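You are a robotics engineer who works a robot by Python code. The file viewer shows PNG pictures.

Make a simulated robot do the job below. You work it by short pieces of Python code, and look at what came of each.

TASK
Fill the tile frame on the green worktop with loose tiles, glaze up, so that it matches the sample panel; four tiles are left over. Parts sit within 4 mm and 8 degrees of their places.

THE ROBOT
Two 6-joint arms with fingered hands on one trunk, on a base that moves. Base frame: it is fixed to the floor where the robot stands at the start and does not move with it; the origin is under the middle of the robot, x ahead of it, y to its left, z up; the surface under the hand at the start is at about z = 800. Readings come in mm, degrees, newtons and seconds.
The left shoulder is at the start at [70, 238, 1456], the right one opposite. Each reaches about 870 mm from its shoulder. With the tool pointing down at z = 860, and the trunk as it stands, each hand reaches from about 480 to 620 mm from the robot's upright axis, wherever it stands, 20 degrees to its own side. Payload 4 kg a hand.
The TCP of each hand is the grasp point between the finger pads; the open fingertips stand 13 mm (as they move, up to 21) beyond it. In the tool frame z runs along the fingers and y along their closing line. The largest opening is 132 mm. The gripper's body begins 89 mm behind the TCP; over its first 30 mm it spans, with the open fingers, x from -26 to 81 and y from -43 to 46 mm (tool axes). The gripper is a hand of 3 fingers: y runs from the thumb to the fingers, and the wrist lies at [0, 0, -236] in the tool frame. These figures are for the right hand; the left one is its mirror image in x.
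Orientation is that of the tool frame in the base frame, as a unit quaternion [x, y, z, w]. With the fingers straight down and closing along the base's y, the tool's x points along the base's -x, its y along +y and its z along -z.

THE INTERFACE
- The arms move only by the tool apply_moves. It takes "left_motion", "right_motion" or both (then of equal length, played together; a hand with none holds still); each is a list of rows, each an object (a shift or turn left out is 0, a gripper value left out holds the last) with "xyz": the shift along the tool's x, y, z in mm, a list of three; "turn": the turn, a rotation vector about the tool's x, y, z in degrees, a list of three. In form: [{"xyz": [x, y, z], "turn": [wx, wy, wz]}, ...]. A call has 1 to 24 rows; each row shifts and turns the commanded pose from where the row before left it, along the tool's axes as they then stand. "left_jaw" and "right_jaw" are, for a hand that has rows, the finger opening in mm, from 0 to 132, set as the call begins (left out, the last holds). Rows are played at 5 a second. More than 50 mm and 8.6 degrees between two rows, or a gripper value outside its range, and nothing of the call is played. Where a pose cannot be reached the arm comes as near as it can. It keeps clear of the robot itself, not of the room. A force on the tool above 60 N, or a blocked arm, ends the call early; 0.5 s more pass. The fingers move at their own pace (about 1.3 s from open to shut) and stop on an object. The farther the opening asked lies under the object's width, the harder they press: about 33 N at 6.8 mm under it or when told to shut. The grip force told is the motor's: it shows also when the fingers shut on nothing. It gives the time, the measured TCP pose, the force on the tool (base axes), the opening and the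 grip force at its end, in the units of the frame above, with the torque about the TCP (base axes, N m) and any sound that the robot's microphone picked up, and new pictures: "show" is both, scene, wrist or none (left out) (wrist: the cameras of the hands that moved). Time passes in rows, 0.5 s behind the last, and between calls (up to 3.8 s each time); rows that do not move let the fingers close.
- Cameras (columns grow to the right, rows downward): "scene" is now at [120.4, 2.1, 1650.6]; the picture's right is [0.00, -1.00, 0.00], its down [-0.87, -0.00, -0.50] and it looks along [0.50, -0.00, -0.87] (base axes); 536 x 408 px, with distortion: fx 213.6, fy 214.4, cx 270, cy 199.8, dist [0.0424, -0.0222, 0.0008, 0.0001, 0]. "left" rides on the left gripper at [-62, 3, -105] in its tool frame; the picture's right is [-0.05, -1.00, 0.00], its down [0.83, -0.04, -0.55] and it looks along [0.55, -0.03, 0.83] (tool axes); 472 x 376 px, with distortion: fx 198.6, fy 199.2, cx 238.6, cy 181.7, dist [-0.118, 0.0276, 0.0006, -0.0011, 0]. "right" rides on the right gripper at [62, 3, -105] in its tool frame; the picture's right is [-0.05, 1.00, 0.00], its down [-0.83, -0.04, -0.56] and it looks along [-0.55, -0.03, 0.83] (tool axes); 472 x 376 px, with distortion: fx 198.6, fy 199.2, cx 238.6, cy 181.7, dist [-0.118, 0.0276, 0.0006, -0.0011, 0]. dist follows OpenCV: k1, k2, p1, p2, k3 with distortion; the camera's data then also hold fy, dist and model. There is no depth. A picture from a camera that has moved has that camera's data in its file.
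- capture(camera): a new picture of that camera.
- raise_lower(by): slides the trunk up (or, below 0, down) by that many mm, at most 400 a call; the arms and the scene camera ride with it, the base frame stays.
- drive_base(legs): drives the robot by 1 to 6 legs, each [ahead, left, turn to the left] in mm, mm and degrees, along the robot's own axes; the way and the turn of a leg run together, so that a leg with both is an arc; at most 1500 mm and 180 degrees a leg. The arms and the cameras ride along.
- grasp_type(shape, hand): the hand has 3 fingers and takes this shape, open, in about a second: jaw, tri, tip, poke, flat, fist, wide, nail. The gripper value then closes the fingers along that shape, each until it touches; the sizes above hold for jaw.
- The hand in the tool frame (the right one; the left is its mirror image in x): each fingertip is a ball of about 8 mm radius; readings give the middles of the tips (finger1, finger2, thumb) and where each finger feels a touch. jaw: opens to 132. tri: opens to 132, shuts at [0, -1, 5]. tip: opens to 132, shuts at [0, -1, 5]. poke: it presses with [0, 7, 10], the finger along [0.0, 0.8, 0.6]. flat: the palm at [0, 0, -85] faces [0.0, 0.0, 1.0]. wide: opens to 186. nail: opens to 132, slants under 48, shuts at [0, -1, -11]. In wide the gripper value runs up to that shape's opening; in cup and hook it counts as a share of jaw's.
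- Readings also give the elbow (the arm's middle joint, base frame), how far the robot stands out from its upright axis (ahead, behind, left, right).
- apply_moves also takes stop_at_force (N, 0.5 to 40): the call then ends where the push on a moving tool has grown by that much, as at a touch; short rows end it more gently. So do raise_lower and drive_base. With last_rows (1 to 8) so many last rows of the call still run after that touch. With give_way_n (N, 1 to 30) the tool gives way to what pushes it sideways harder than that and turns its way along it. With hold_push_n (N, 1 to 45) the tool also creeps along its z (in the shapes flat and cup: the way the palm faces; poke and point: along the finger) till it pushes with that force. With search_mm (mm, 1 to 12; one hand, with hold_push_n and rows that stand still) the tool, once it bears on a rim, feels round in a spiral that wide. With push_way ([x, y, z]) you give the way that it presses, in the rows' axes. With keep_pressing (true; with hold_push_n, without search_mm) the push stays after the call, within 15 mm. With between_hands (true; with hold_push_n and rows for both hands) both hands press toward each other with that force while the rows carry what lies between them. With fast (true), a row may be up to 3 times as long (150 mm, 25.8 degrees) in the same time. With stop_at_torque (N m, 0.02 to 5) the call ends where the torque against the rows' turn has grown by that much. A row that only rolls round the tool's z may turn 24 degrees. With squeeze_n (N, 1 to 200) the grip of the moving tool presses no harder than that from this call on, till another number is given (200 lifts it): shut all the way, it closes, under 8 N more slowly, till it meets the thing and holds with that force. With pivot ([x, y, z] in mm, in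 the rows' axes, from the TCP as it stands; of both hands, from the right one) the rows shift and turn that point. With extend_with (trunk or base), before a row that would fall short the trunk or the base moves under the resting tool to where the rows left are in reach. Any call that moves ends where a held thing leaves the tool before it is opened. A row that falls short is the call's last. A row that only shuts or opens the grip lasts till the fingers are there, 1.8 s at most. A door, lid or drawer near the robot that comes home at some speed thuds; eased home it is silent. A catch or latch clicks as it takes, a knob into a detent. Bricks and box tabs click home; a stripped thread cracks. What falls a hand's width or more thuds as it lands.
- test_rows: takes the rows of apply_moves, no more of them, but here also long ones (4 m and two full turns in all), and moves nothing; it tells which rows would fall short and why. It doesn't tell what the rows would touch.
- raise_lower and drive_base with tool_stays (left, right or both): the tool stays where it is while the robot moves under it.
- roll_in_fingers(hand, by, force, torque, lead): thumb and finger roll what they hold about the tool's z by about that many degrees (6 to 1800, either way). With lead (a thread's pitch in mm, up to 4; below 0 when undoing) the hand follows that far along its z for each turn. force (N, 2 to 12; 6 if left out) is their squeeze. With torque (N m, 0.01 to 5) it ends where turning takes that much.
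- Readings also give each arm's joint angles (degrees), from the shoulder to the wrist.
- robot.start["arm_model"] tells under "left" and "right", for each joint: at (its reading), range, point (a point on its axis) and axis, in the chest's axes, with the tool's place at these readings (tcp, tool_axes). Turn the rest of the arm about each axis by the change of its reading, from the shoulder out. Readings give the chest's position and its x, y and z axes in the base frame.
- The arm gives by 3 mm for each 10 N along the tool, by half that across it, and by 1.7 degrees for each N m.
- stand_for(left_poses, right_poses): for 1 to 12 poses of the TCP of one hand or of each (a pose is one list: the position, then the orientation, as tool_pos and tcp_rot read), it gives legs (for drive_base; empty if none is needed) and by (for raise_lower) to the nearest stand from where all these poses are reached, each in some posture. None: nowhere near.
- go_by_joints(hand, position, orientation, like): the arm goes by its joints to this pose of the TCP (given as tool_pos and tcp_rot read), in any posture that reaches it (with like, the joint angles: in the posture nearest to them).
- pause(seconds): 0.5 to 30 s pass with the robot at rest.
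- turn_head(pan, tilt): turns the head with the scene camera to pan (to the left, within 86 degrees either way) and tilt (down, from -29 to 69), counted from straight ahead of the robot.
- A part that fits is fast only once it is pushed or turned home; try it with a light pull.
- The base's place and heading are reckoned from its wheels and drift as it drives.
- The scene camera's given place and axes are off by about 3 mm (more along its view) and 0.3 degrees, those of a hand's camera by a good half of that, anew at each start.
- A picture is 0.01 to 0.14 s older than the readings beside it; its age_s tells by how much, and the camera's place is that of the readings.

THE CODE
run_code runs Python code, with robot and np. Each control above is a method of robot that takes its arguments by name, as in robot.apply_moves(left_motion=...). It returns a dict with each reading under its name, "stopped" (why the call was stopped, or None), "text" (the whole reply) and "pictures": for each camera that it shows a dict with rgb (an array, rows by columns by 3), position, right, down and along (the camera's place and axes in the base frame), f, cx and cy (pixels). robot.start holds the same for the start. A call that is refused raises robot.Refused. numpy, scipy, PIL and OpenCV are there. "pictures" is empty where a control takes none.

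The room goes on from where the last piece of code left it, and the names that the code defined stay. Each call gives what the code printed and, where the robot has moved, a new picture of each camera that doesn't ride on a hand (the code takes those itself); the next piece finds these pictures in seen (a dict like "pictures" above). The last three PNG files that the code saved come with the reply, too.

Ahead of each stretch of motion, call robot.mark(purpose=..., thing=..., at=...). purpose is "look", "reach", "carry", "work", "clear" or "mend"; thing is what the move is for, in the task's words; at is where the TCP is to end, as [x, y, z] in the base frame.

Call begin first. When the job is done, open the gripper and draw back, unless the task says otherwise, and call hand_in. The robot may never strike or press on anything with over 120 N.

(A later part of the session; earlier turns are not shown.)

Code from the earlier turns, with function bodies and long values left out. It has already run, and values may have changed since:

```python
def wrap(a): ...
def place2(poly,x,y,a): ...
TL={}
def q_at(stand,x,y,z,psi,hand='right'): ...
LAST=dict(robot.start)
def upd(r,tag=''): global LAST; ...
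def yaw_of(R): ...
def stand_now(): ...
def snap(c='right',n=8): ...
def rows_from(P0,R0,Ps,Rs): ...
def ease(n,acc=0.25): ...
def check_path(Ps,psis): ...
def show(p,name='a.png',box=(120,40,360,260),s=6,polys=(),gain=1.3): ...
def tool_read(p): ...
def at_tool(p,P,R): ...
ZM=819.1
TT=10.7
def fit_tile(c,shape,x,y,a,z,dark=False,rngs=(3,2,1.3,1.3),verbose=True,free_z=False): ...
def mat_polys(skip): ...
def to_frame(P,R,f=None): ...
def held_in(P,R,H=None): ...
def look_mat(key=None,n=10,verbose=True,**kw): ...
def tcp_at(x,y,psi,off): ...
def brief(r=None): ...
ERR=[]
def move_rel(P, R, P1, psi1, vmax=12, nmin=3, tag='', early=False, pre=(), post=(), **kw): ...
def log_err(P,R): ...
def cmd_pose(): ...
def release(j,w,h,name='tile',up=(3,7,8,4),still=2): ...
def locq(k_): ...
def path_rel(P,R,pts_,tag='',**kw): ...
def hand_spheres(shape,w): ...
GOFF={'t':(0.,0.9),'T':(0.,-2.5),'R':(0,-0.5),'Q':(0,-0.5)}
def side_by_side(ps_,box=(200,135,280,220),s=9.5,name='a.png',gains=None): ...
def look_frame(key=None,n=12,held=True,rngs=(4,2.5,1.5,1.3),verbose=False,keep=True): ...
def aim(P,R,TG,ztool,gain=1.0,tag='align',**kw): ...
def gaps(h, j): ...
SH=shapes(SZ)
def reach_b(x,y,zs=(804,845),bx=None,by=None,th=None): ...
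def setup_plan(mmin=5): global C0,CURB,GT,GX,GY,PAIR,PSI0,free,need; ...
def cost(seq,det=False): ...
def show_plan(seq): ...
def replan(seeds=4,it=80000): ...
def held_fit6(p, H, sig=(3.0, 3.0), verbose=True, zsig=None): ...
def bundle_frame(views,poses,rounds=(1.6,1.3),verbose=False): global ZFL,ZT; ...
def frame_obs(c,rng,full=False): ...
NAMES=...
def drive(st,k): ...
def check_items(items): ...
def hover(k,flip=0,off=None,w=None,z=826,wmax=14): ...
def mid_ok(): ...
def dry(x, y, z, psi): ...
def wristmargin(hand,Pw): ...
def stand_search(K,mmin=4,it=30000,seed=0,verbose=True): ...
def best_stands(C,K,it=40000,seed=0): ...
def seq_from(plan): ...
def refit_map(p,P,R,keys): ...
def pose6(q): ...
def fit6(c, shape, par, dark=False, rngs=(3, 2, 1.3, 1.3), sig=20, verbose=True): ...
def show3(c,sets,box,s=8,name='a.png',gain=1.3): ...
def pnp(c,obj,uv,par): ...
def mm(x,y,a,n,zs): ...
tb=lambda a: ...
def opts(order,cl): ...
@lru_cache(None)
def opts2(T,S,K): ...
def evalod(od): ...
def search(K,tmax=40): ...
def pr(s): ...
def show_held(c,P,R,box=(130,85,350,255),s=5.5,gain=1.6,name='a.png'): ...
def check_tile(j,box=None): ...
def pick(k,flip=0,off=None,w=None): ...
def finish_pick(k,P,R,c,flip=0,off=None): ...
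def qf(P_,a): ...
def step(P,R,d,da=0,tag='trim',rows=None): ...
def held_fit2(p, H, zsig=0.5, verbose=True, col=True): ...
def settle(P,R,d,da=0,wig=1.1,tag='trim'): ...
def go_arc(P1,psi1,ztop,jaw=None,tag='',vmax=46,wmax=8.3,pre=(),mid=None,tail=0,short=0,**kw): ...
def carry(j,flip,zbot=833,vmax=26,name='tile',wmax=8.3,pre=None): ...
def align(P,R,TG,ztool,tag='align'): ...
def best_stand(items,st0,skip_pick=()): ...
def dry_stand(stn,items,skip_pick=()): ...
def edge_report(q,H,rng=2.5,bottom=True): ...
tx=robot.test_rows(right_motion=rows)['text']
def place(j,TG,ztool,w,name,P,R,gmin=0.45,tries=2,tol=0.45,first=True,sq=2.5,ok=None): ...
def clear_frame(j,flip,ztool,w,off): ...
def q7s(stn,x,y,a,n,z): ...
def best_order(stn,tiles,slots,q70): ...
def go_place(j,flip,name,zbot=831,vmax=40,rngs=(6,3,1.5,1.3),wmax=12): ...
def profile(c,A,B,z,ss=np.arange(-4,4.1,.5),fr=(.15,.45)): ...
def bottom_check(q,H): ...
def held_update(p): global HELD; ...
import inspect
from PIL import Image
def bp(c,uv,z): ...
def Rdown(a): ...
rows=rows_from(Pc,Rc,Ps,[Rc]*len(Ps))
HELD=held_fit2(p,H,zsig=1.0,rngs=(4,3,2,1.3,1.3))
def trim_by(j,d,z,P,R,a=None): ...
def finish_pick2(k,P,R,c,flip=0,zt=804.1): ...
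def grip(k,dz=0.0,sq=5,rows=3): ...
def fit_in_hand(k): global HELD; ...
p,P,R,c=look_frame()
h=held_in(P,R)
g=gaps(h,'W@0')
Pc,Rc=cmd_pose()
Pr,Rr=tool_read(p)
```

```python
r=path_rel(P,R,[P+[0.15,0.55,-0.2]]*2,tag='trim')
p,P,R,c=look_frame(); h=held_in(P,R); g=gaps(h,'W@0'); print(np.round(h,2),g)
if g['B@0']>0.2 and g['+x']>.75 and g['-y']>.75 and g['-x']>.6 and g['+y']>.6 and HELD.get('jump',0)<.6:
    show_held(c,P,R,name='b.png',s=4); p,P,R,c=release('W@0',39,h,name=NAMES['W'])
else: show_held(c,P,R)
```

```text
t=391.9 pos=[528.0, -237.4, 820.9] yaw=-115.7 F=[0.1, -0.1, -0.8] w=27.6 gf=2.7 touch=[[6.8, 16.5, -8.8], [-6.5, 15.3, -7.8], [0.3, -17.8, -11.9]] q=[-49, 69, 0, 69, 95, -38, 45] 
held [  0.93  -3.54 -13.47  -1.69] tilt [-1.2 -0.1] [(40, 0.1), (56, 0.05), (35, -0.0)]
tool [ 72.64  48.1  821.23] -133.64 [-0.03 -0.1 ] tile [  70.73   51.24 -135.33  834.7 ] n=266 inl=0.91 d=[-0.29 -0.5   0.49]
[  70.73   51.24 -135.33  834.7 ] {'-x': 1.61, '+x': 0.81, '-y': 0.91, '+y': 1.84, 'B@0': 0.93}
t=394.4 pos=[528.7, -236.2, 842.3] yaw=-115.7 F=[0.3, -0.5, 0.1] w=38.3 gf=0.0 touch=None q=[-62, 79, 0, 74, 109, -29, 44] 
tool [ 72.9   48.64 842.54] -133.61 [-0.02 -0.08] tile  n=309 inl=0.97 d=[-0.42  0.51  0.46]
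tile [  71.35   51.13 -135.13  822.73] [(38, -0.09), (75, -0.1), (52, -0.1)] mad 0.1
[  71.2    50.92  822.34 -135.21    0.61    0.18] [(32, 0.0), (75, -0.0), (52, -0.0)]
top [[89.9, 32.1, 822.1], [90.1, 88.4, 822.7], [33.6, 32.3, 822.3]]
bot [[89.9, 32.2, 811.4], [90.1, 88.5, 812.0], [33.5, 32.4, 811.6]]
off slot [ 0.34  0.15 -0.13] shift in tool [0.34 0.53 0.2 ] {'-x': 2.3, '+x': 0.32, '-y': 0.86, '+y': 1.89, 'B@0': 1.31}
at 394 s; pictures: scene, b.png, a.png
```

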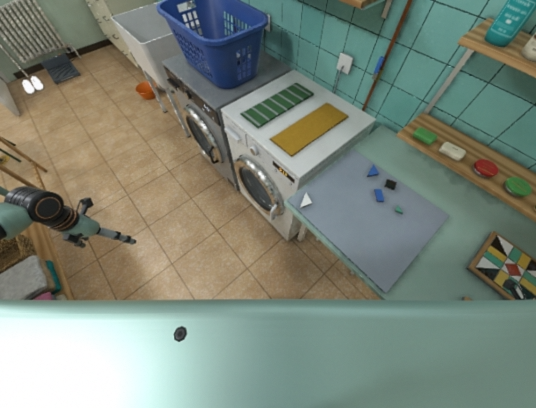

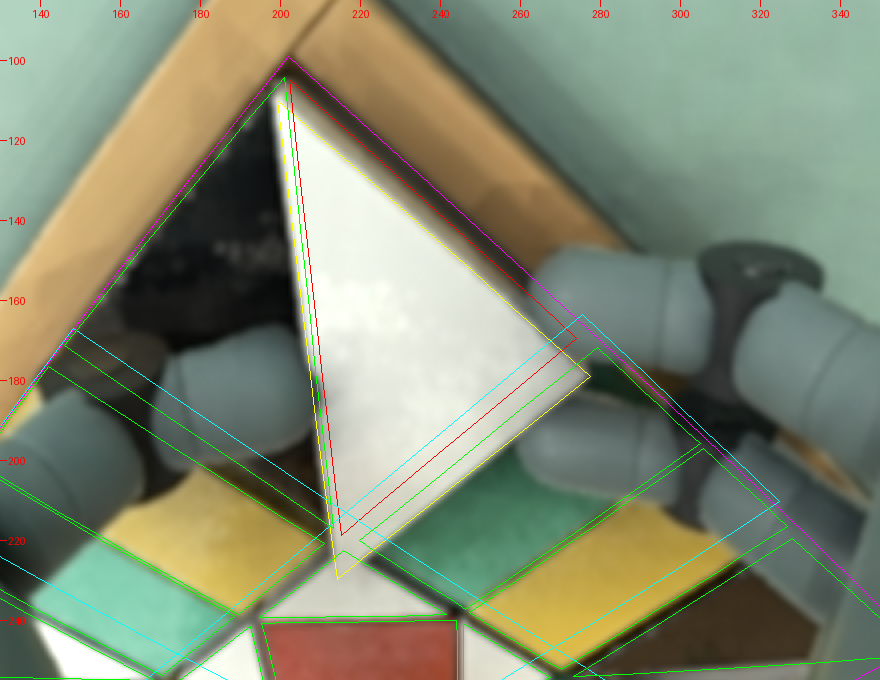

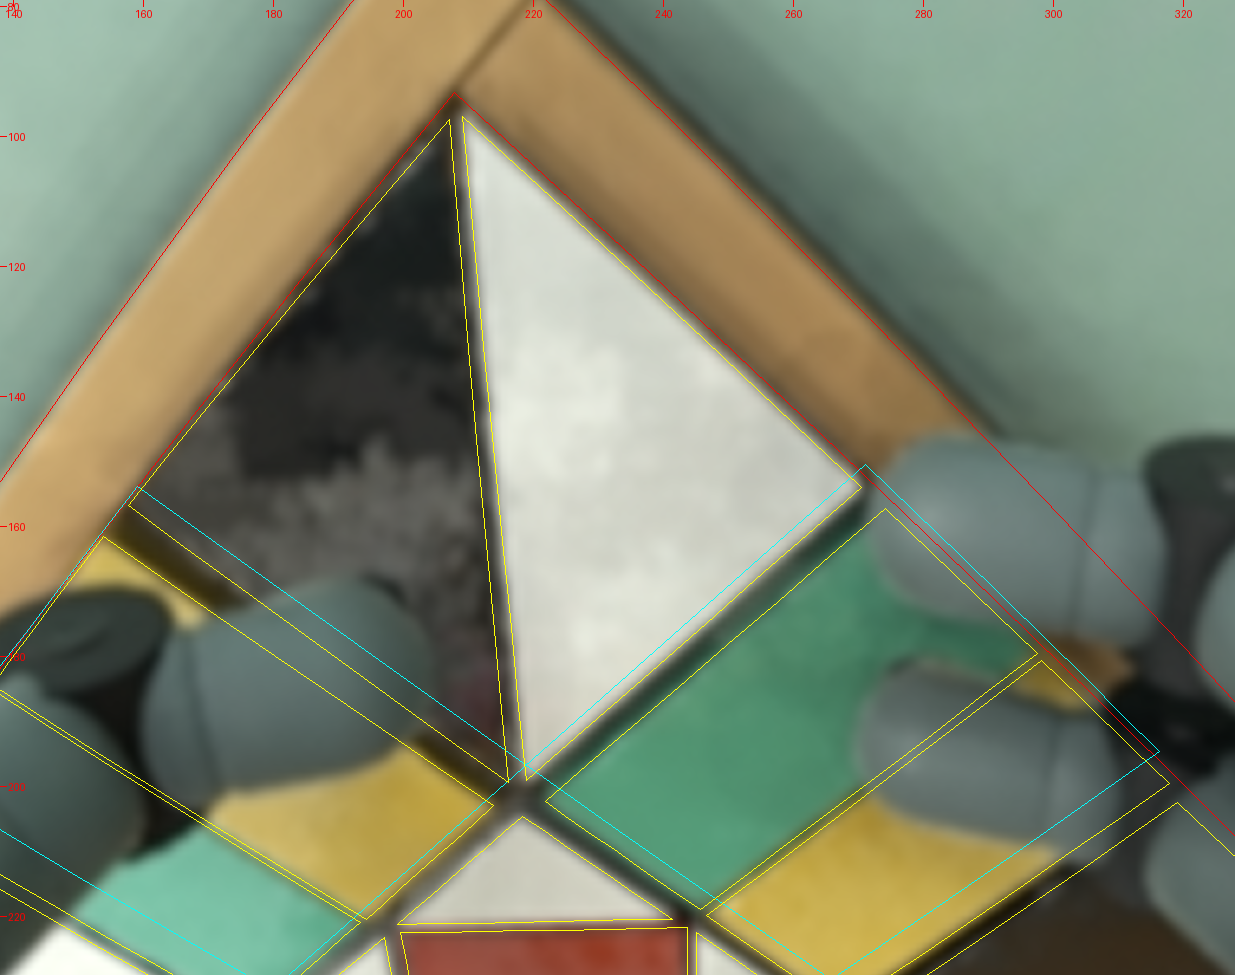

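```python
p,P,R,c=hover('W4',0)
t=TL['W4']
show(c,name='b.png',box=(80,40,400,260),s=2.6,polys=[(q,ZM,'yellow') for q in mat_polys('').values()])
par,per=fit_tile(c,t['s'],t['x'],t['y'],t['a'],ZM,verbose=True); print(t)
Pc,Rc=cmd_pose(); print(Pc,tool_read(p)[0])
print(robot.test_rows(right_motion=[{'xyz':[0,0,8]},{'xyz':[0,0,8]},{'xyz':[0,0,8]}])['text'][:300])
```

```text
rows 17 turn -35 bow 15 margins [ 5.  5. 99. 43. 56. 23. 52.] 14.4
t=399.0 pos=[367.8, 409.8, 827.9] yaw=-150.9 F=[0.2, -0.5, 0.4] w=38.5 gf=0.1 touch=None q=[31, -9, 0, 48, -8, -80, 120] 
loc {'n': 87, 'mad': 0.09082654402744382, 'inl': 1.0, 'd': array([-0.87,  1.26, -0.09, -0.  ,  0.  , -0.59])}
tool [368.66 412.88 827.43] -151.06 [ 0.1 -0.1]
tile [ 367.22  414.7  -150.5   818.88] [(49, -0.0), (75, 0.0), (50, 0.0)] mad 0.1
{'s': 'T', 'x': np.float64(367.2168356398124), 'y': np.float64(414.70505918054545), 'a': np.float64(-150.49594948094025), 'fit': True}
[367.60523646 409.16370981 826.50240334] [368.35478363 408.70581479 827.52338193]
every row is in reach
right fingertips at the last pose, as now bent (base frame): [[391.0, 391.0, 813.0], [370.0, 379.0, 814.0], [354.0, 434.0, 815.0]]
at 399 s; pictures: scene, b.png
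```

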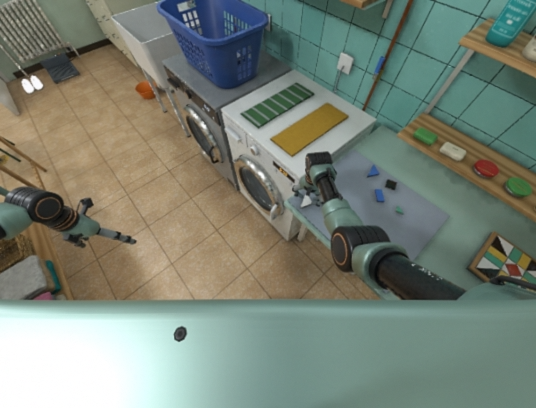

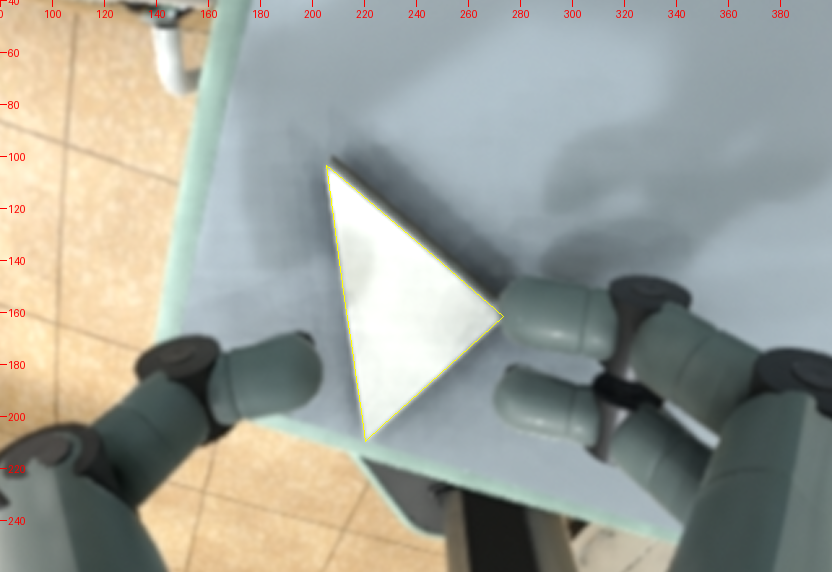

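```python
t.update(x=par[0],y=par[1],a=par[2]); dz=np.clip(P[2]-Pc[2],-1.5,1.5)*0.6
r=move_rel(P,R,np.r_[tcp_at(par[0],par[1],par[2],GOFF['T']),803.9+dz],par[2],vmax=9,tag='down',early=True)
p,P,R,c=look_mat('W4d',n=6,verbose=False); log_err(P,R)
par,per=fit_tile(c,'T',t['x'],t['y'],t['a'],ZM,verbose=False); v=R.T@(np.r_[par[:2],ZM]-P); print('tile in tool',v.round(2), par)
Fz=LAST['right_contact_force'][2]; nt=sum(x is not None for x in (LAST.get('right_touch') or []))
assert abs(v[0])<2 and abs(v[1]+3)<2.2
dzg=0.3 if Fz>3 else 1.0 if nt>=2 else 1.6 if nt==1 else 2.2; print('dz',dzg)
p,*_=grip('W4',dzg)
H=HELD; R0=Rdown(0); v=R0@np.array([H['xt'],H['yt'],H['z']]); pl=place2(SH[H['s']],v[0],v[1],H['a'])
show(at_tool(p,np.zeros(3),R0),box=(150,85,330,250),s=4.2,polys=[(pl,v[2],'yellow'),(pl,v[2]-TT,'red')])
print(HELD,LAST['right_fingertips'])
```

```text
t=400.3 pos=[368.9, 407.0, 804.5] yaw=-150.6 F=[0.5, -1.6, 4.8] w=39.0 gf=0.0 touch=[[11.1, 23.2, -2.5], [-12.5, 23.0, -2.8], None] q=[34, -9, 0, 40, -8, -74, 120] 
tool [369.03 411.42 805.14] -150.53 [ 0.25 -0.37]
  move [  0.03  -0.79 -22.97] error [ 0.33 -0.67  0.68] -0.03
tile in tool [  0.05  -3.64 -13.78] [ 367.21801991  414.69769936 -150.51183378  818.88303856]
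dz 0.3
t=401.4 pos=[368.9, 407.5, 804.0] yaw=-150.5 F=[0.4, -1.2, 2.4] w=30.1 gf=5.4 touch=[[8.8, 17.2, -8.1], [-8.2, 17.6, -7.9], [-0.5, -20.3, -8.3]] q=[34, -9, 0, 40, -8, -74, 120] 
held [ -0.21  -3.51 -14.32  -0.13] tilt [-0.2 -0. ] [(38, 0.01), (61, -0.01), (38, -0.0)]
{'k': 'W4', 's': 'T', 'x': np.float64(-0.2069387127834782), 'y': np.float64(-3.511417724907773), 'z': np.float64(-14.323109951164362), 'a': np.float64(-0.12757442017877207), 'z0': np.float64(-14.061554975582181), 'xt': np.float64(-0.2059775401964566), 'yt': np.float64(-3.4903681545040754), 'tx': np.float64(-0.22543077810749343), 'ty': np.float64(-0.010293696262314779)} [[11.7, 22.1, -10.9], [-11.4, 21.6, -10.7], [0.9, -25.3, -13.0]]
at 401 s; pictures: scene, a.png
```

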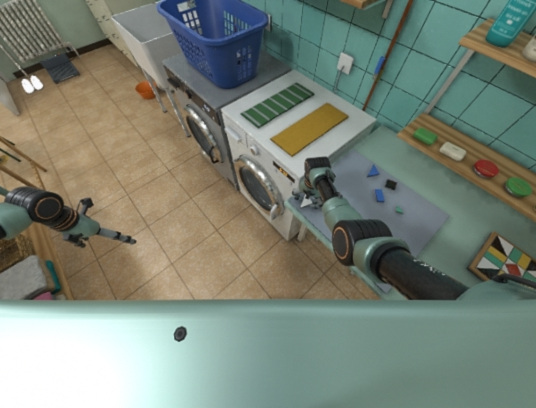

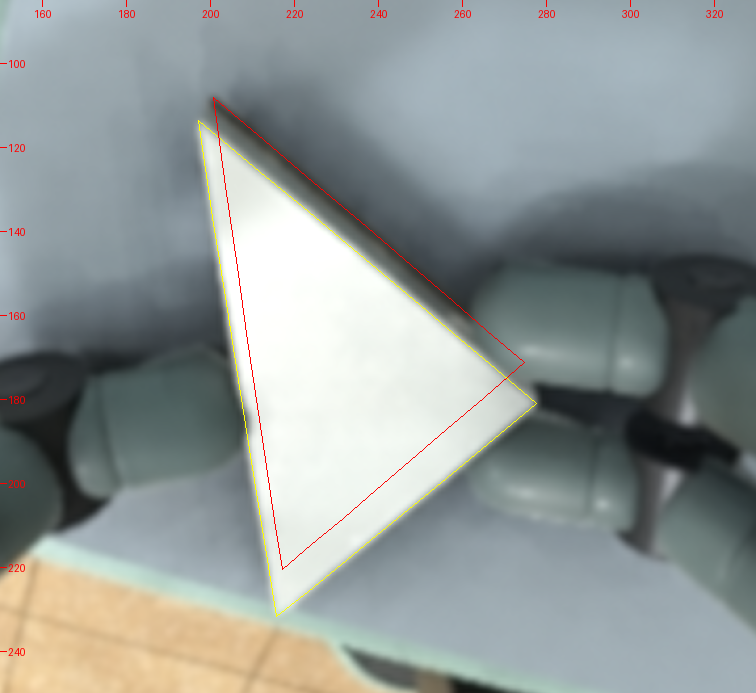

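```python
r=carry('W@3',0,zbot=830,vmax=34,wmax=12,name=NAMES['W'],pre=[{'xyz':[0,0,-z]} for z in (2.5,7,9)]); assert not r['stopped'],r['stopped']
p,P,R,c=look_frame('W@3h',rngs=(6,3,1.5,1.3)); h=held_in(P,R); print(gaps(h,'W@3'))
show_held(c,P,R)
print(HELD)
for d in (0,0.3,0.5,0.7):
  for a in (135,135.3,135.6):
    TG=(50.99+d*.707,-70.97+d*.707,a); print(np.round(TG,2),gaps(TG,'W@3'))
```

```text
rows 30 turn -57 bow 15 margins [13.  5. 99. 36. 54. 25. 25.] 9.1
t=405.1 pos=[463.7, 60.1, 827.5] yaw=-175.4 F=[-0.3, 0.8, -0.3] w=27.0 gf=5.3 touch=[[7.2, 15.6, -7.8], [-6.7, 15.5, -7.7], [0.2, -16.6, -11.5]] q=[-14, 37, 0, 93, 36, -79, 140] 
held [  0.    -3.67 -13.51  -0.33] tilt [-0.1  0.6] [(36, -0.1), (65, -0.1), (38, -0.11)]
t=409.2 pos=[543.2, -359.3, 826.0] yaw=154.2 F=[0.4, -0.3, -0.9] w=27.1 gf=5.0 touch=[[6.9, 15.7, -9.5], [-6.6, 15.7, -9.2], [-0.4, -17.3, -11.8]] q=[-38, 62, 0, 39, 110, -48, 100] 
held [  0.03  -3.56 -13.53  -0.5 ] tilt [-0.2  0.5] [(36, -0.1), (65, -0.2), (38, -0.1)]
tool [ 49.64 -73.57 826.28] 136.33 [-0.35 -0.23] tile [ 52.2  -70.97 135.83 839.79] n=314 inl=0.94 d=[ 0.64 -1.23  0.24]
{'-x': 1.43, '+x': 0.51, '-y': 0.52, '+y': 2.23, 'B@3': 0.27}
{'k': 'W4', 's': 'T', 'x': np.float64(0.03272154679029656), 'y': np.float64(-3.557570783472457), 'z': np.float64(-13.527917161062753), 'a': np.float64(-0.4977432027836335), 'z0': np.float64(-14.061554975582181), 'xt': np.float64(-0.018468947765186434), 'yt': np.float64(-3.5348759406945662), 'tx': np.float64(-0.24305466430649603), 'ty': np.float64(0.5482341767231218), 'jump': np.float64(0.029302514042661293)}
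[ 50.99 -70.97 135.  ] {'-x': 0.76, '+x': 1.98, '-y': 0.79, '+y': 1.96, 'B@3': 0.72}
[ 50.99 -70.97 135.3 ] {'-x': 0.56, '+x': 1.89, '-y': 0.69, '+y': 2.06, 'B@3': 0.93}
[ 50.99 -70.97 135.6 ] {'-x': 0.37, '+x': 1.79, '-y': 0.59, '+y': 2.16, 'B@3': 1.13}
[ 51.2  -70.76 135.  ] {'-x': 0.97, '+x': 1.77, '-y': 1.0, '+y': 1.74, 'B@3': 0.42}
[ 51.2  -70.76 135.3 ] {'-x': 0.78, '+x': 1.67, '-y': 0.9, '+y': 1.84, 'B@3': 0.63}
[ 51.2  -70.76 135.6 ] {'-x': 0.58, '+x': 1.58, '-y': 0.8, '+y': 1.94, 'B@3': 0.83}
[ 51.34 -70.62 135.  ] {'-x': 1.11, '+x': 1.63, '-y': 1.14, '+y': 1.6, 'B@3': 0.22}
[ 51.34 -70.62 135.3 ] {'-x': 0.92, '+x': 1.53, '-y': 1.04, '+y': 1.7, 'B@3': 0.43}
[ 51.34 -70.62 135.6 ] {'-x': 0.72, '+x': 1.44, '-y': 0.95, '+y': 1.8, 'B@3': 0.63}
[ 51.48 -70.48 135.  ] {'-x': 1.26, '+x': 1.49, '-y': 1.28, '+y': 1.46, 'B@3': 0.02}
[ 51.48 -70.48 135.3 ] {'-x': 1.06, '+x': 1.39, '-y': 1.19, '+y': 1.56, 'B@3': 0.23}
[ 51.48 -70.48 135.6 ] {'-x': 0.86, '+x': 1.29, '-y': 1.09, '+y': 1.66, 'B@3': 0.43}
at 409 s; pictures: scene, a.png
```

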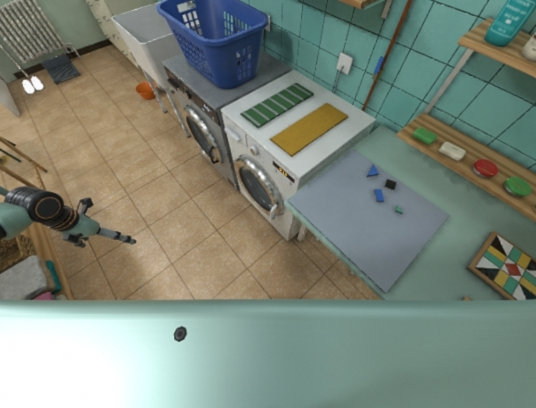

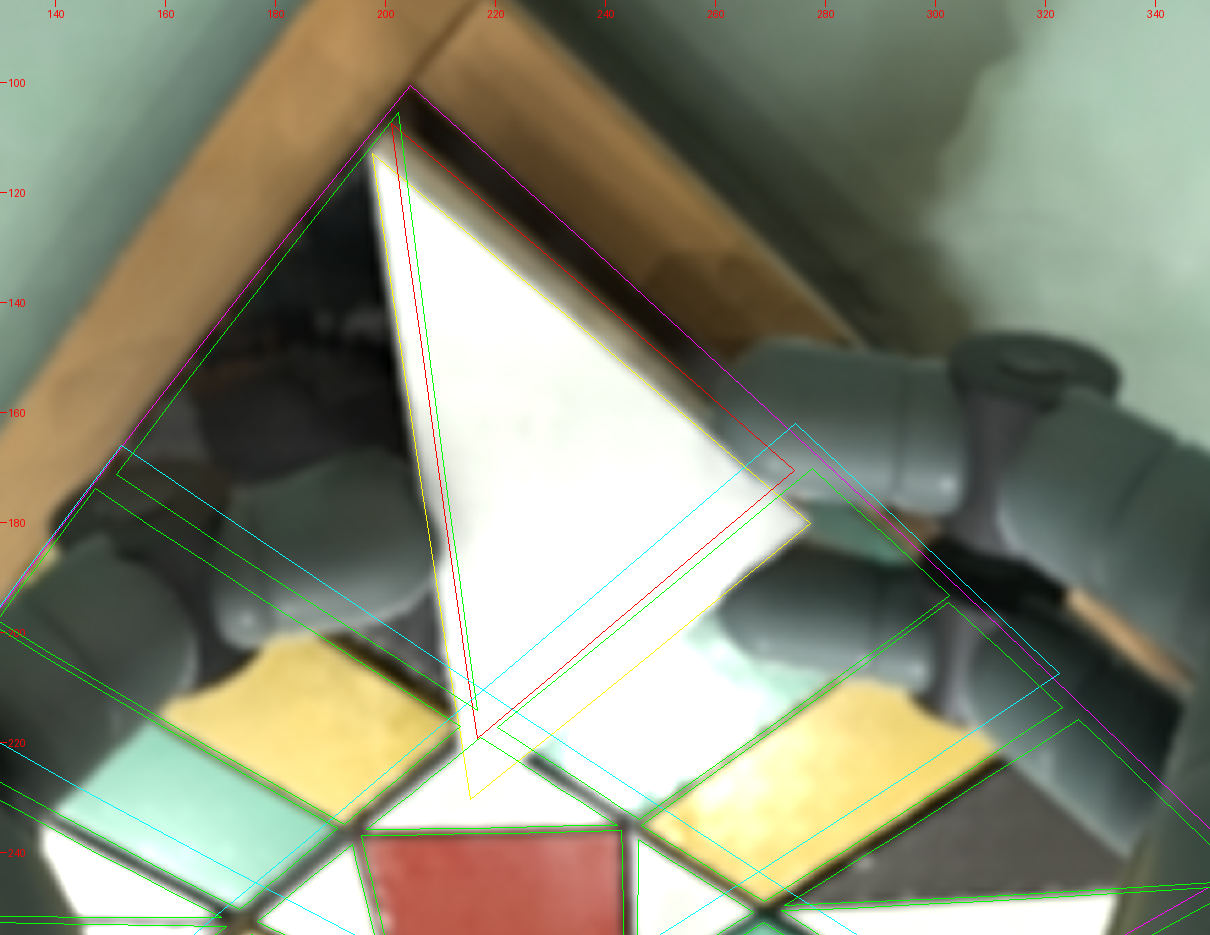

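```python
TG=(51.30,-70.67,135.25); print(gaps(TG,'W@3'))
p,P,R,c,h=place('W@3',TG,821.0,39,NAMES['W'],P,R,gmin=0.2,tries=1,tol=0.8,ok=lambda g:g['-x']>.75 and g['-y']>.75 and g['+x']>.6 and g['+y']>.6)
print(h)
```

```text
{'-x': 0.91, '+x': 1.59, '-y': 1.01, '+y': 1.74, 'B@3': 0.46}
t=410.0 pos=[543.4, -359.9, 820.7] yaw=153.7 F=[0.1, -0.6, -0.3] w=27.7 gf=3.2 touch=[[7.2, 15.9, -8.9], [-7.5, 15.3, -9.9], [-0.1, -17.0, -11.8]] q=[-36, 61, 0, 36, 109, -48, 98] 
held [  0.06  -3.54 -13.35  -0.51] tilt [0.8 0.8] [(36, -0.1), (63, -0.1), (38, -0.2)]
tool [ 49.47 -73.8  821.05] 135.82 [0.05 0.08] tile [ 51.97 -71.32 135.32 834.41] n=302 inl=0.91 d=[-0.11  0.3   0.35]
  move [-0.84  0.37 -5.28] error [ 0.68 -0.6   0.05] 0.08
  off target [ 0.67 -0.65  0.07]
{'-x': 1.54, '+x': 0.9, '-y': 0.34, '+y': 2.41, 'B@3': 0.5}
(np.float64(51.97183326934125), np.float64(-71.31522876652413), np.float64(135.31665328623097), np.float64(834.4054454316504))
at 410 s; pictures: scene, a.png
```

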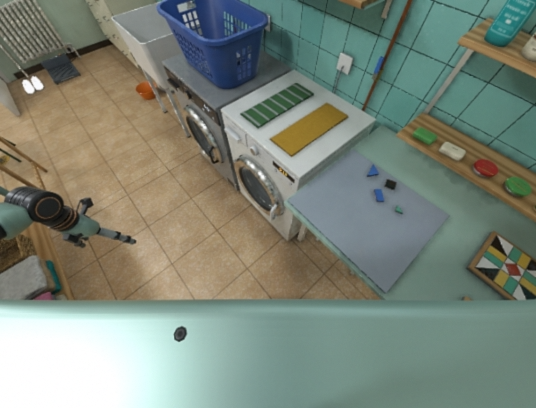

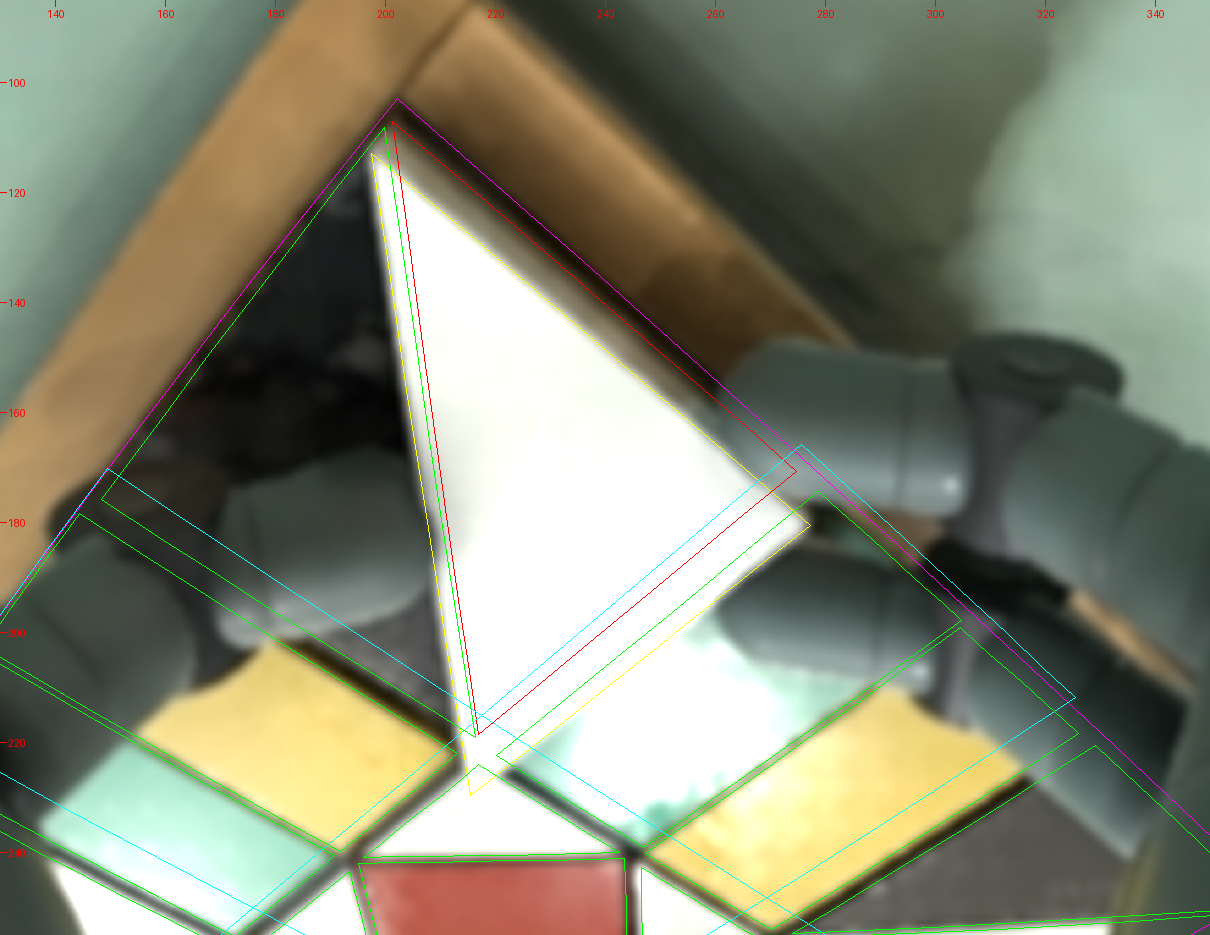

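```python
r=path_rel(P,R,[P+[-0.38,0.42,0]]*2,tag='trim')
p,P,R,c=look_frame(); h=held_in(P,R); g=gaps(h,'W@3'); print(np.round(h,2),g)
if g['B@3']>0.18 and g['-x']>.7 and g['-y']>.7 and g['+x']>.6 and g['+y']>.6 and HELD.get('jump',0)<.6:
    show_held(c,P,R,name='b.png',s=4); p,P,R,c=release('W@3',39,h,name=NAMES['W'])
else: show_held(c,P,R)
```

```text
t=410.5 pos=[542.9, -362.2, 820.4] yaw=153.7 F=[0.7, 1.0, -0.6] w=27.7 gf=2.4 touch=[[7.3, 17.5, -11.1], [-8.0, 15.8, -9.1], [0.2, -16.9, -10.9]] q=[-36, 61, 0, 37, 109, -48, 99] 
held [  0.12  -3.48 -13.34  -0.52] tilt [0.4 0.7] [(36, -0.1), (65, -0.11), (38, -0.1)]
tool [ 48.47 -73.4  821.1 ] 135.8 [0.05 0.1 ] tile [ 50.96 -71.   135.28 834.45] n=307 inl=0.90 d=[0.65 1.23 0.73]
[ 50.96 -71.   135.28 834.45] {'-x': 0.55, '+x': 1.92, '-y': 0.66, '+y': 2.08, 'B@3': 0.95}
at 411 s; pictures: scene, a.png
```

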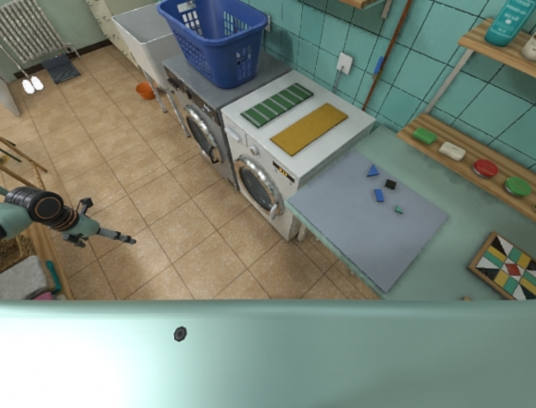

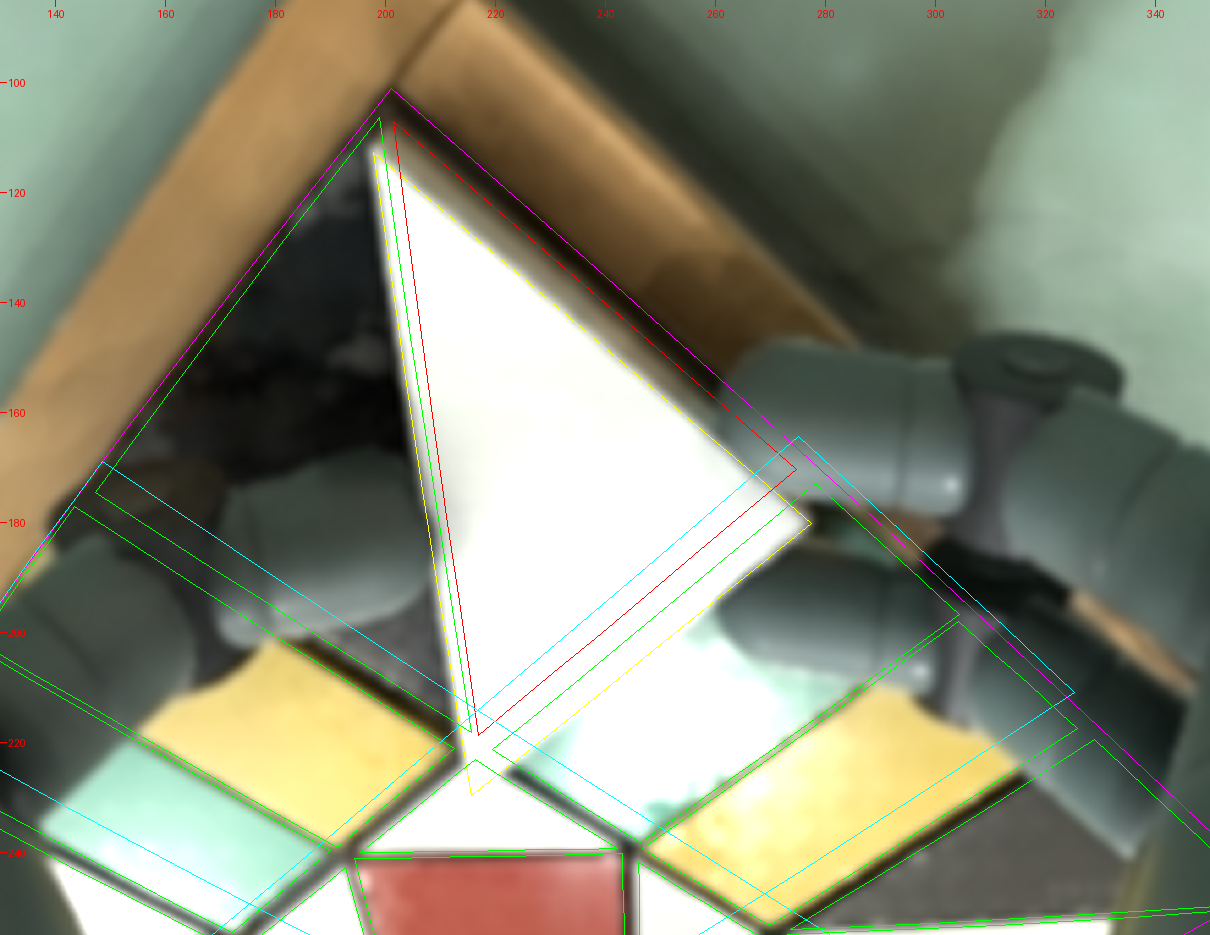

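```python
r=path_rel(P,R,[P+[0.22,0.3,0.35]]*2,tag='trim')
p,P,R,c=look_frame(); h=held_in(P,R); g=gaps(h,'W@3'); print(np.round(h,2),g)
if g['B@3']>0.15 and g['-x']>.65 and g['-y']>.65 and g['+x']>.6 and g['+y']>.6 and HELD.get('jump',0)<.6:
    show_held(c,P,R,name='b.png',s=4); p,P,R,c=release('W@3',39,h,name=NAMES['W'])
else: show_held(c,P,R)
```

```text
t=411.0 pos=[542.5, -359.1, 821.7] yaw=153.7 F=[0.2, -0.2, -0.3] w=27.4 gf=2.9 touch=[[7.4, 17.1, -10.2], [-7.7, 16.4, -8.6], [-0.2, -16.4, -11.2]] q=[-37, 61, 0, 38, 109, -48, 99] 
held [  0.11  -3.47 -13.36  -0.52] tilt [0.4 0.7] [(36, -0.1), (65, -0.1), (38, -0.11)]
tool [ 48.63 -72.71 822.46] 135.82 [0.03 0.05] tile [ 51.12 -70.3  135.3  835.82] n=317 inl=0.94 d=[-0.09 -1.12  0.3 ]
[ 51.12 -70.3  135.3  835.82] {'-x': 0.69, '+x': 1.76, '-y': 1.36, '+y': 1.39, 'B@3': 0.36}
t=413.7 pos=[542.1, -358.0, 842.8] yaw=153.7 F=[0.3, -0.6, -0.3] w=38.5 gf=0.1 touch=None q=[-48, 66, 0, 46, 119, -44, 101] 
tool [ 48.04 -72.52 842.98] 135.75 [0.05 0.13] tile  n=363 inl=0.95 d=[-0.56 -0.27 -0.05]
tile [ 51.38 -70.89 135.94 822.73] [(52, -0.1), (75, -0.1), (52, -0.1)] mad 0.1
[ 51.24 -70.83 822.62 135.84   0.1   -0.88] [(52, 0.0), (75, -0.0), (52, -0.0)]
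top [[32.7, -89.9, 822.3], [89.1, -89.1, 823.2], [31.9, -33.5, 822.4]]
bot [[32.9, -89.9, 811.6], [89.2, -89.0, 812.5], [32.1, -33.5, 811.7]]
off slot [0.4  0.12 0.94] shift in tool [0.59 0.24 0.64] {'-x': 0.53, '+x': 1.29, '-y': 0.56, '+y': 2.19, 'B@3': 0.71}
at 414 s; pictures: scene, b.png, a.png
```

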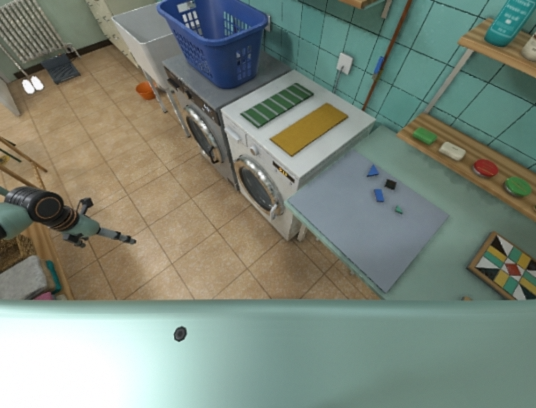

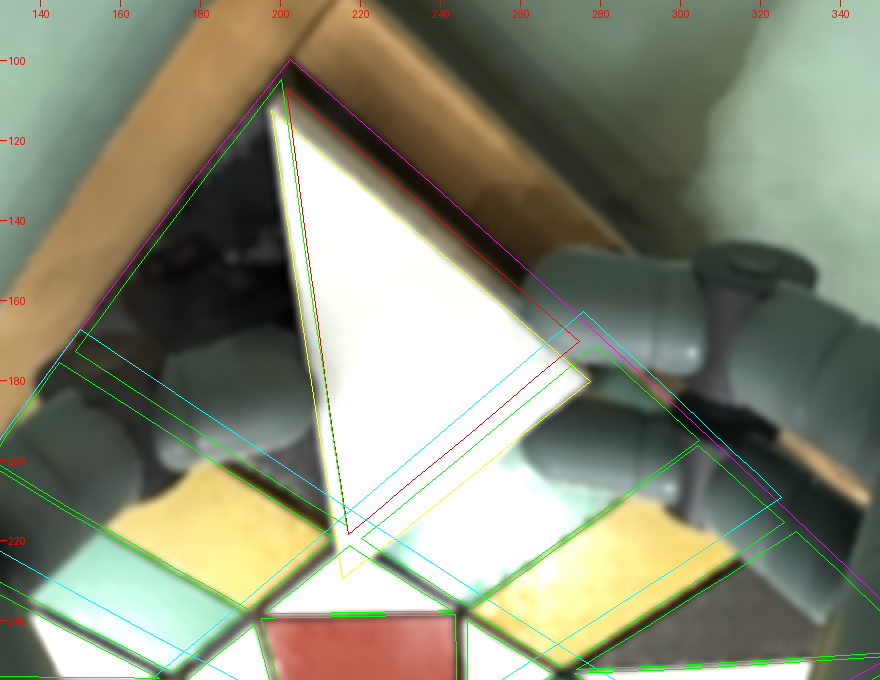

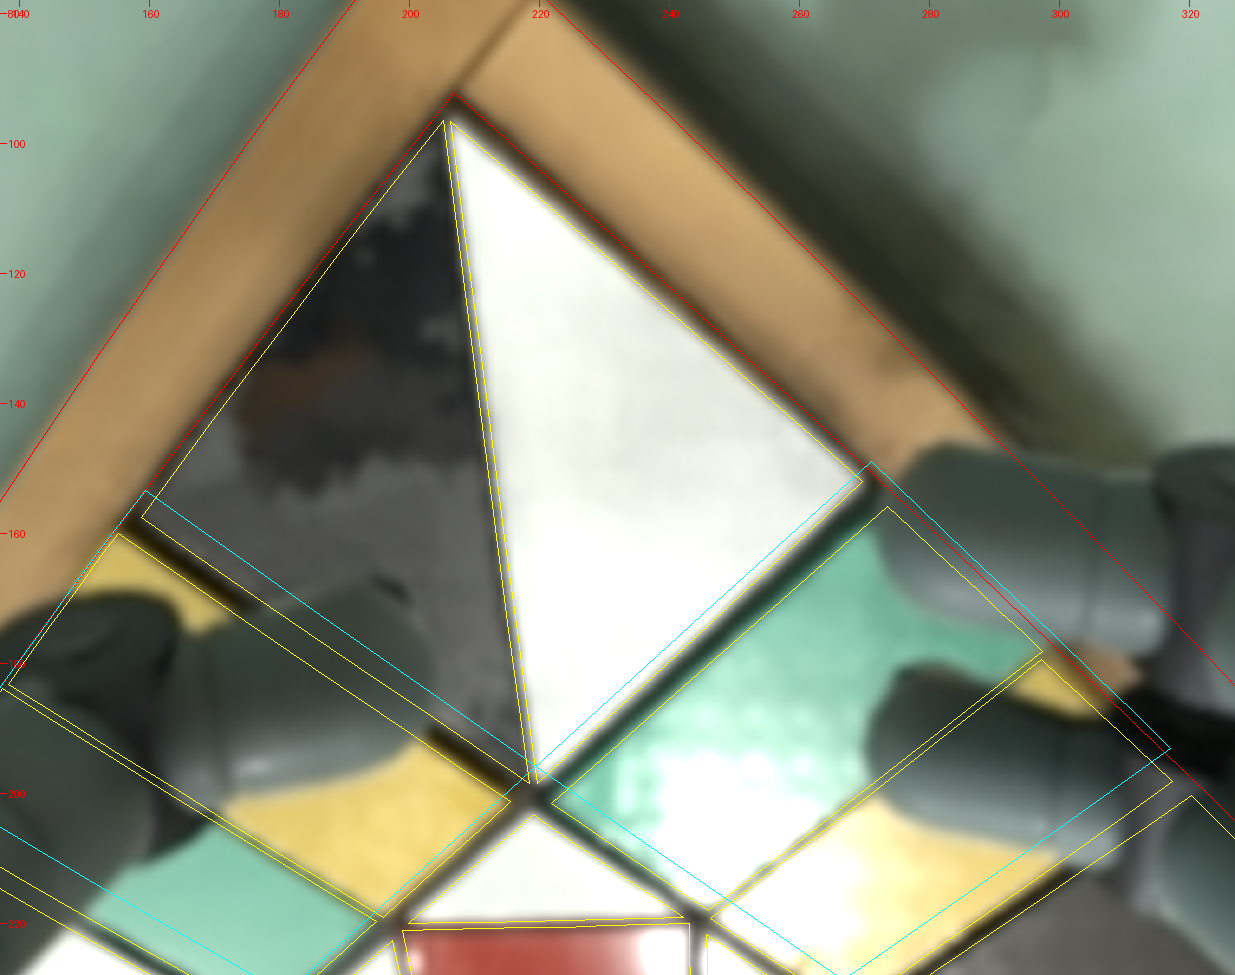

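```python
Pc,Rc=cmd_pose(); a0=yaw_of(Rc); P1=np.array([505.,-340.,985.])
print(q_at(stand_now(),*P1,a0))
e=ease(7,acc=0.4); Ps=[Pc+(P1-Pc)*np.array([f**2,f**2,f]) for f in e]
rows=rows_from(Pc,Rc,Ps,[Rc]*len(Ps)); tx=robot.test_rows(right_motion=rows)['text']; print(tx[:200]); assert 'every row is in reach' in tx
robot.mark(purpose='clear',thing='tile frame',at=[float(v) for v in P1])
r=upd(robot.apply_moves(right_motion=rows,right_jaw=132),'clear'); brief()
p=snap(n=12)
Image.fromarray(np.clip(p['rgb'],0,255).astype('uint8')).resize((472*2,376*2),Image.LANCZOS).save('a.png')
```

```text
None
right hand would fall short: row 3, 4, 5, 6, 7 (row 3: joint 1 at its end (1 is at the shoulder); short by 29.0 mm and 0.0 degrees; no clear posture reaches the last pose from here; it does with the b
Traceback (most recent call last):
  File "code241", line 4, in <module>
    rows=rows_from(Pc,Rc,Ps,[Rc]*len(Ps)); tx=robot.test_rows(right_motion=rows)['text']; print(tx[:200]); assert 'every row is in reach' in tx
                                                                                                                  ^^^^^^^^^^^^^^^^^^^^^^^^^^^^^
AssertionError
at 414 s; pictures: scene
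```

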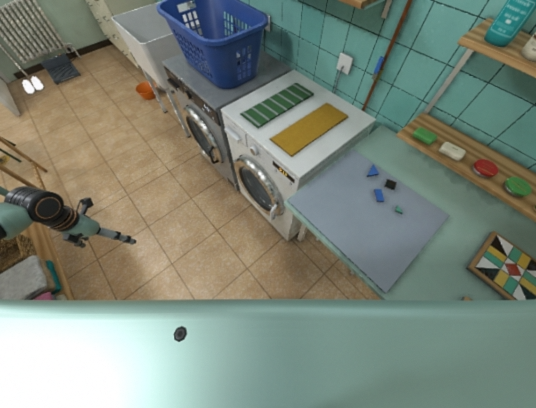

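```python
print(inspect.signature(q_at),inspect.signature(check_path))
for P1,a1 in [((500,-250,900),a0),((500,-200,920),a0),((520,-200,930),-150),((500,-170,940),-130),((500,-150,950),-120),((480,-120,960),-110),((560,-230,920),-160),((560,-180,940),-140)]:
    d=wrap(a1-a0); e=ease(10,acc=.3); Ps=np.array([Pc+(np.array(P1)-Pc)*np.array([f,f,f]) for f in e]); psis=a0+d*e
    print(P1,a1,round(d),check_path(np.vstack([Pc,Ps]),np.r_[a0,psis]))
```

```text
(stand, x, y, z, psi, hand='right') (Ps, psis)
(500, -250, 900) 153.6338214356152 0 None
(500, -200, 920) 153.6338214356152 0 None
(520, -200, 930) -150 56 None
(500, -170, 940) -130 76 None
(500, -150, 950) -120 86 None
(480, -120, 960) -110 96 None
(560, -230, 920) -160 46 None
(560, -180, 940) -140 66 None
at 414 s; pictures: none, as the robot has not moved
```

```python
for y in (-358,-300,-250,-200,-150,-100,-50,0,50,100):
    row=[]
    for x in (420,480,540,600):
        zs=[z for z in range(840,1060,10) if q_at(stand_now(),x,y,z,-150) is not None]
        row.append((min(zs),max(zs)) if zs else None)
    print(y,row)
print(LAST['trunk travel left (down, up)'] if 'trunk travel left (down, up)' in LAST else [k for k in LAST])
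```

```text
-358 [(840, 840), (840, 860), (840, 880), (870, 930)]
-300 [None, (840, 840), (840, 860), (840, 900)]
-250 [None, None, (840, 850), (840, 890)]
-200 [None, None, (840, 850), (840, 890)]
-150 [None, (840, 840), (840, 860), (840, 900)]
-100 [(840, 850), (840, 860), (840, 880), (840, 920)]
-50 [(840, 870), (840, 880), (840, 910), (840, 960)]
0 [(840, 910), (840, 930), (840, 960), (840, 1020)]
50 [(840, 970), (840, 990), (840, 1030), (840, 1050)]
100 [(840, 1050), (840, 1050), (840, 1050), (840, 1050)]
[-851.0, 89.0]
at 414 s; pictures: none, as the robot has not moved
```

```python
robot.mark(purpose='clear',thing='tile frame',at=[542.,-358.,956.])
r=upd(robot.raise_lower(by=84),'raise'); brief()
rows=[{'xyz':[0,0,-z]} for z in (5,8,8,6,3)]; tx=robot.test_rows(right_motion=rows)['text']; print(tx[:120]); assert 'every row is in reach' in tx
r=upd(robot.apply_moves(right_motion=rows,right_jaw=132),'clear'); brief()
p=snap(n=12)
Image.fromarray(np.clip(p['rgb'],0,255).astype('uint8')).resize((472*2,376*2),Image.LANCZOS).save('a.png')
```

```text
t=415.3 pos=[541.0, -359.3, 926.7] yaw=153.7 F=[0.3, -0.9, 0.0] w=38.5 gf=0.0 touch=None q=[-49, 67, 0, 46, 119, -44, 102] 
every row is in reach
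right fingertips at the last pose, as now bent (base frame): [[540.0, -389.0, 968.0], [519.0, -378
t=416.7 pos=[541.5, -360.0, 957.2] yaw=153.7 F=[0.5, 0.2, 0.4] w=131.9 gf=0.1 touch=None q=[-67, 76, 0, 54, 141, -37, 97]
at 417 s; pictures: scene, a.png
```

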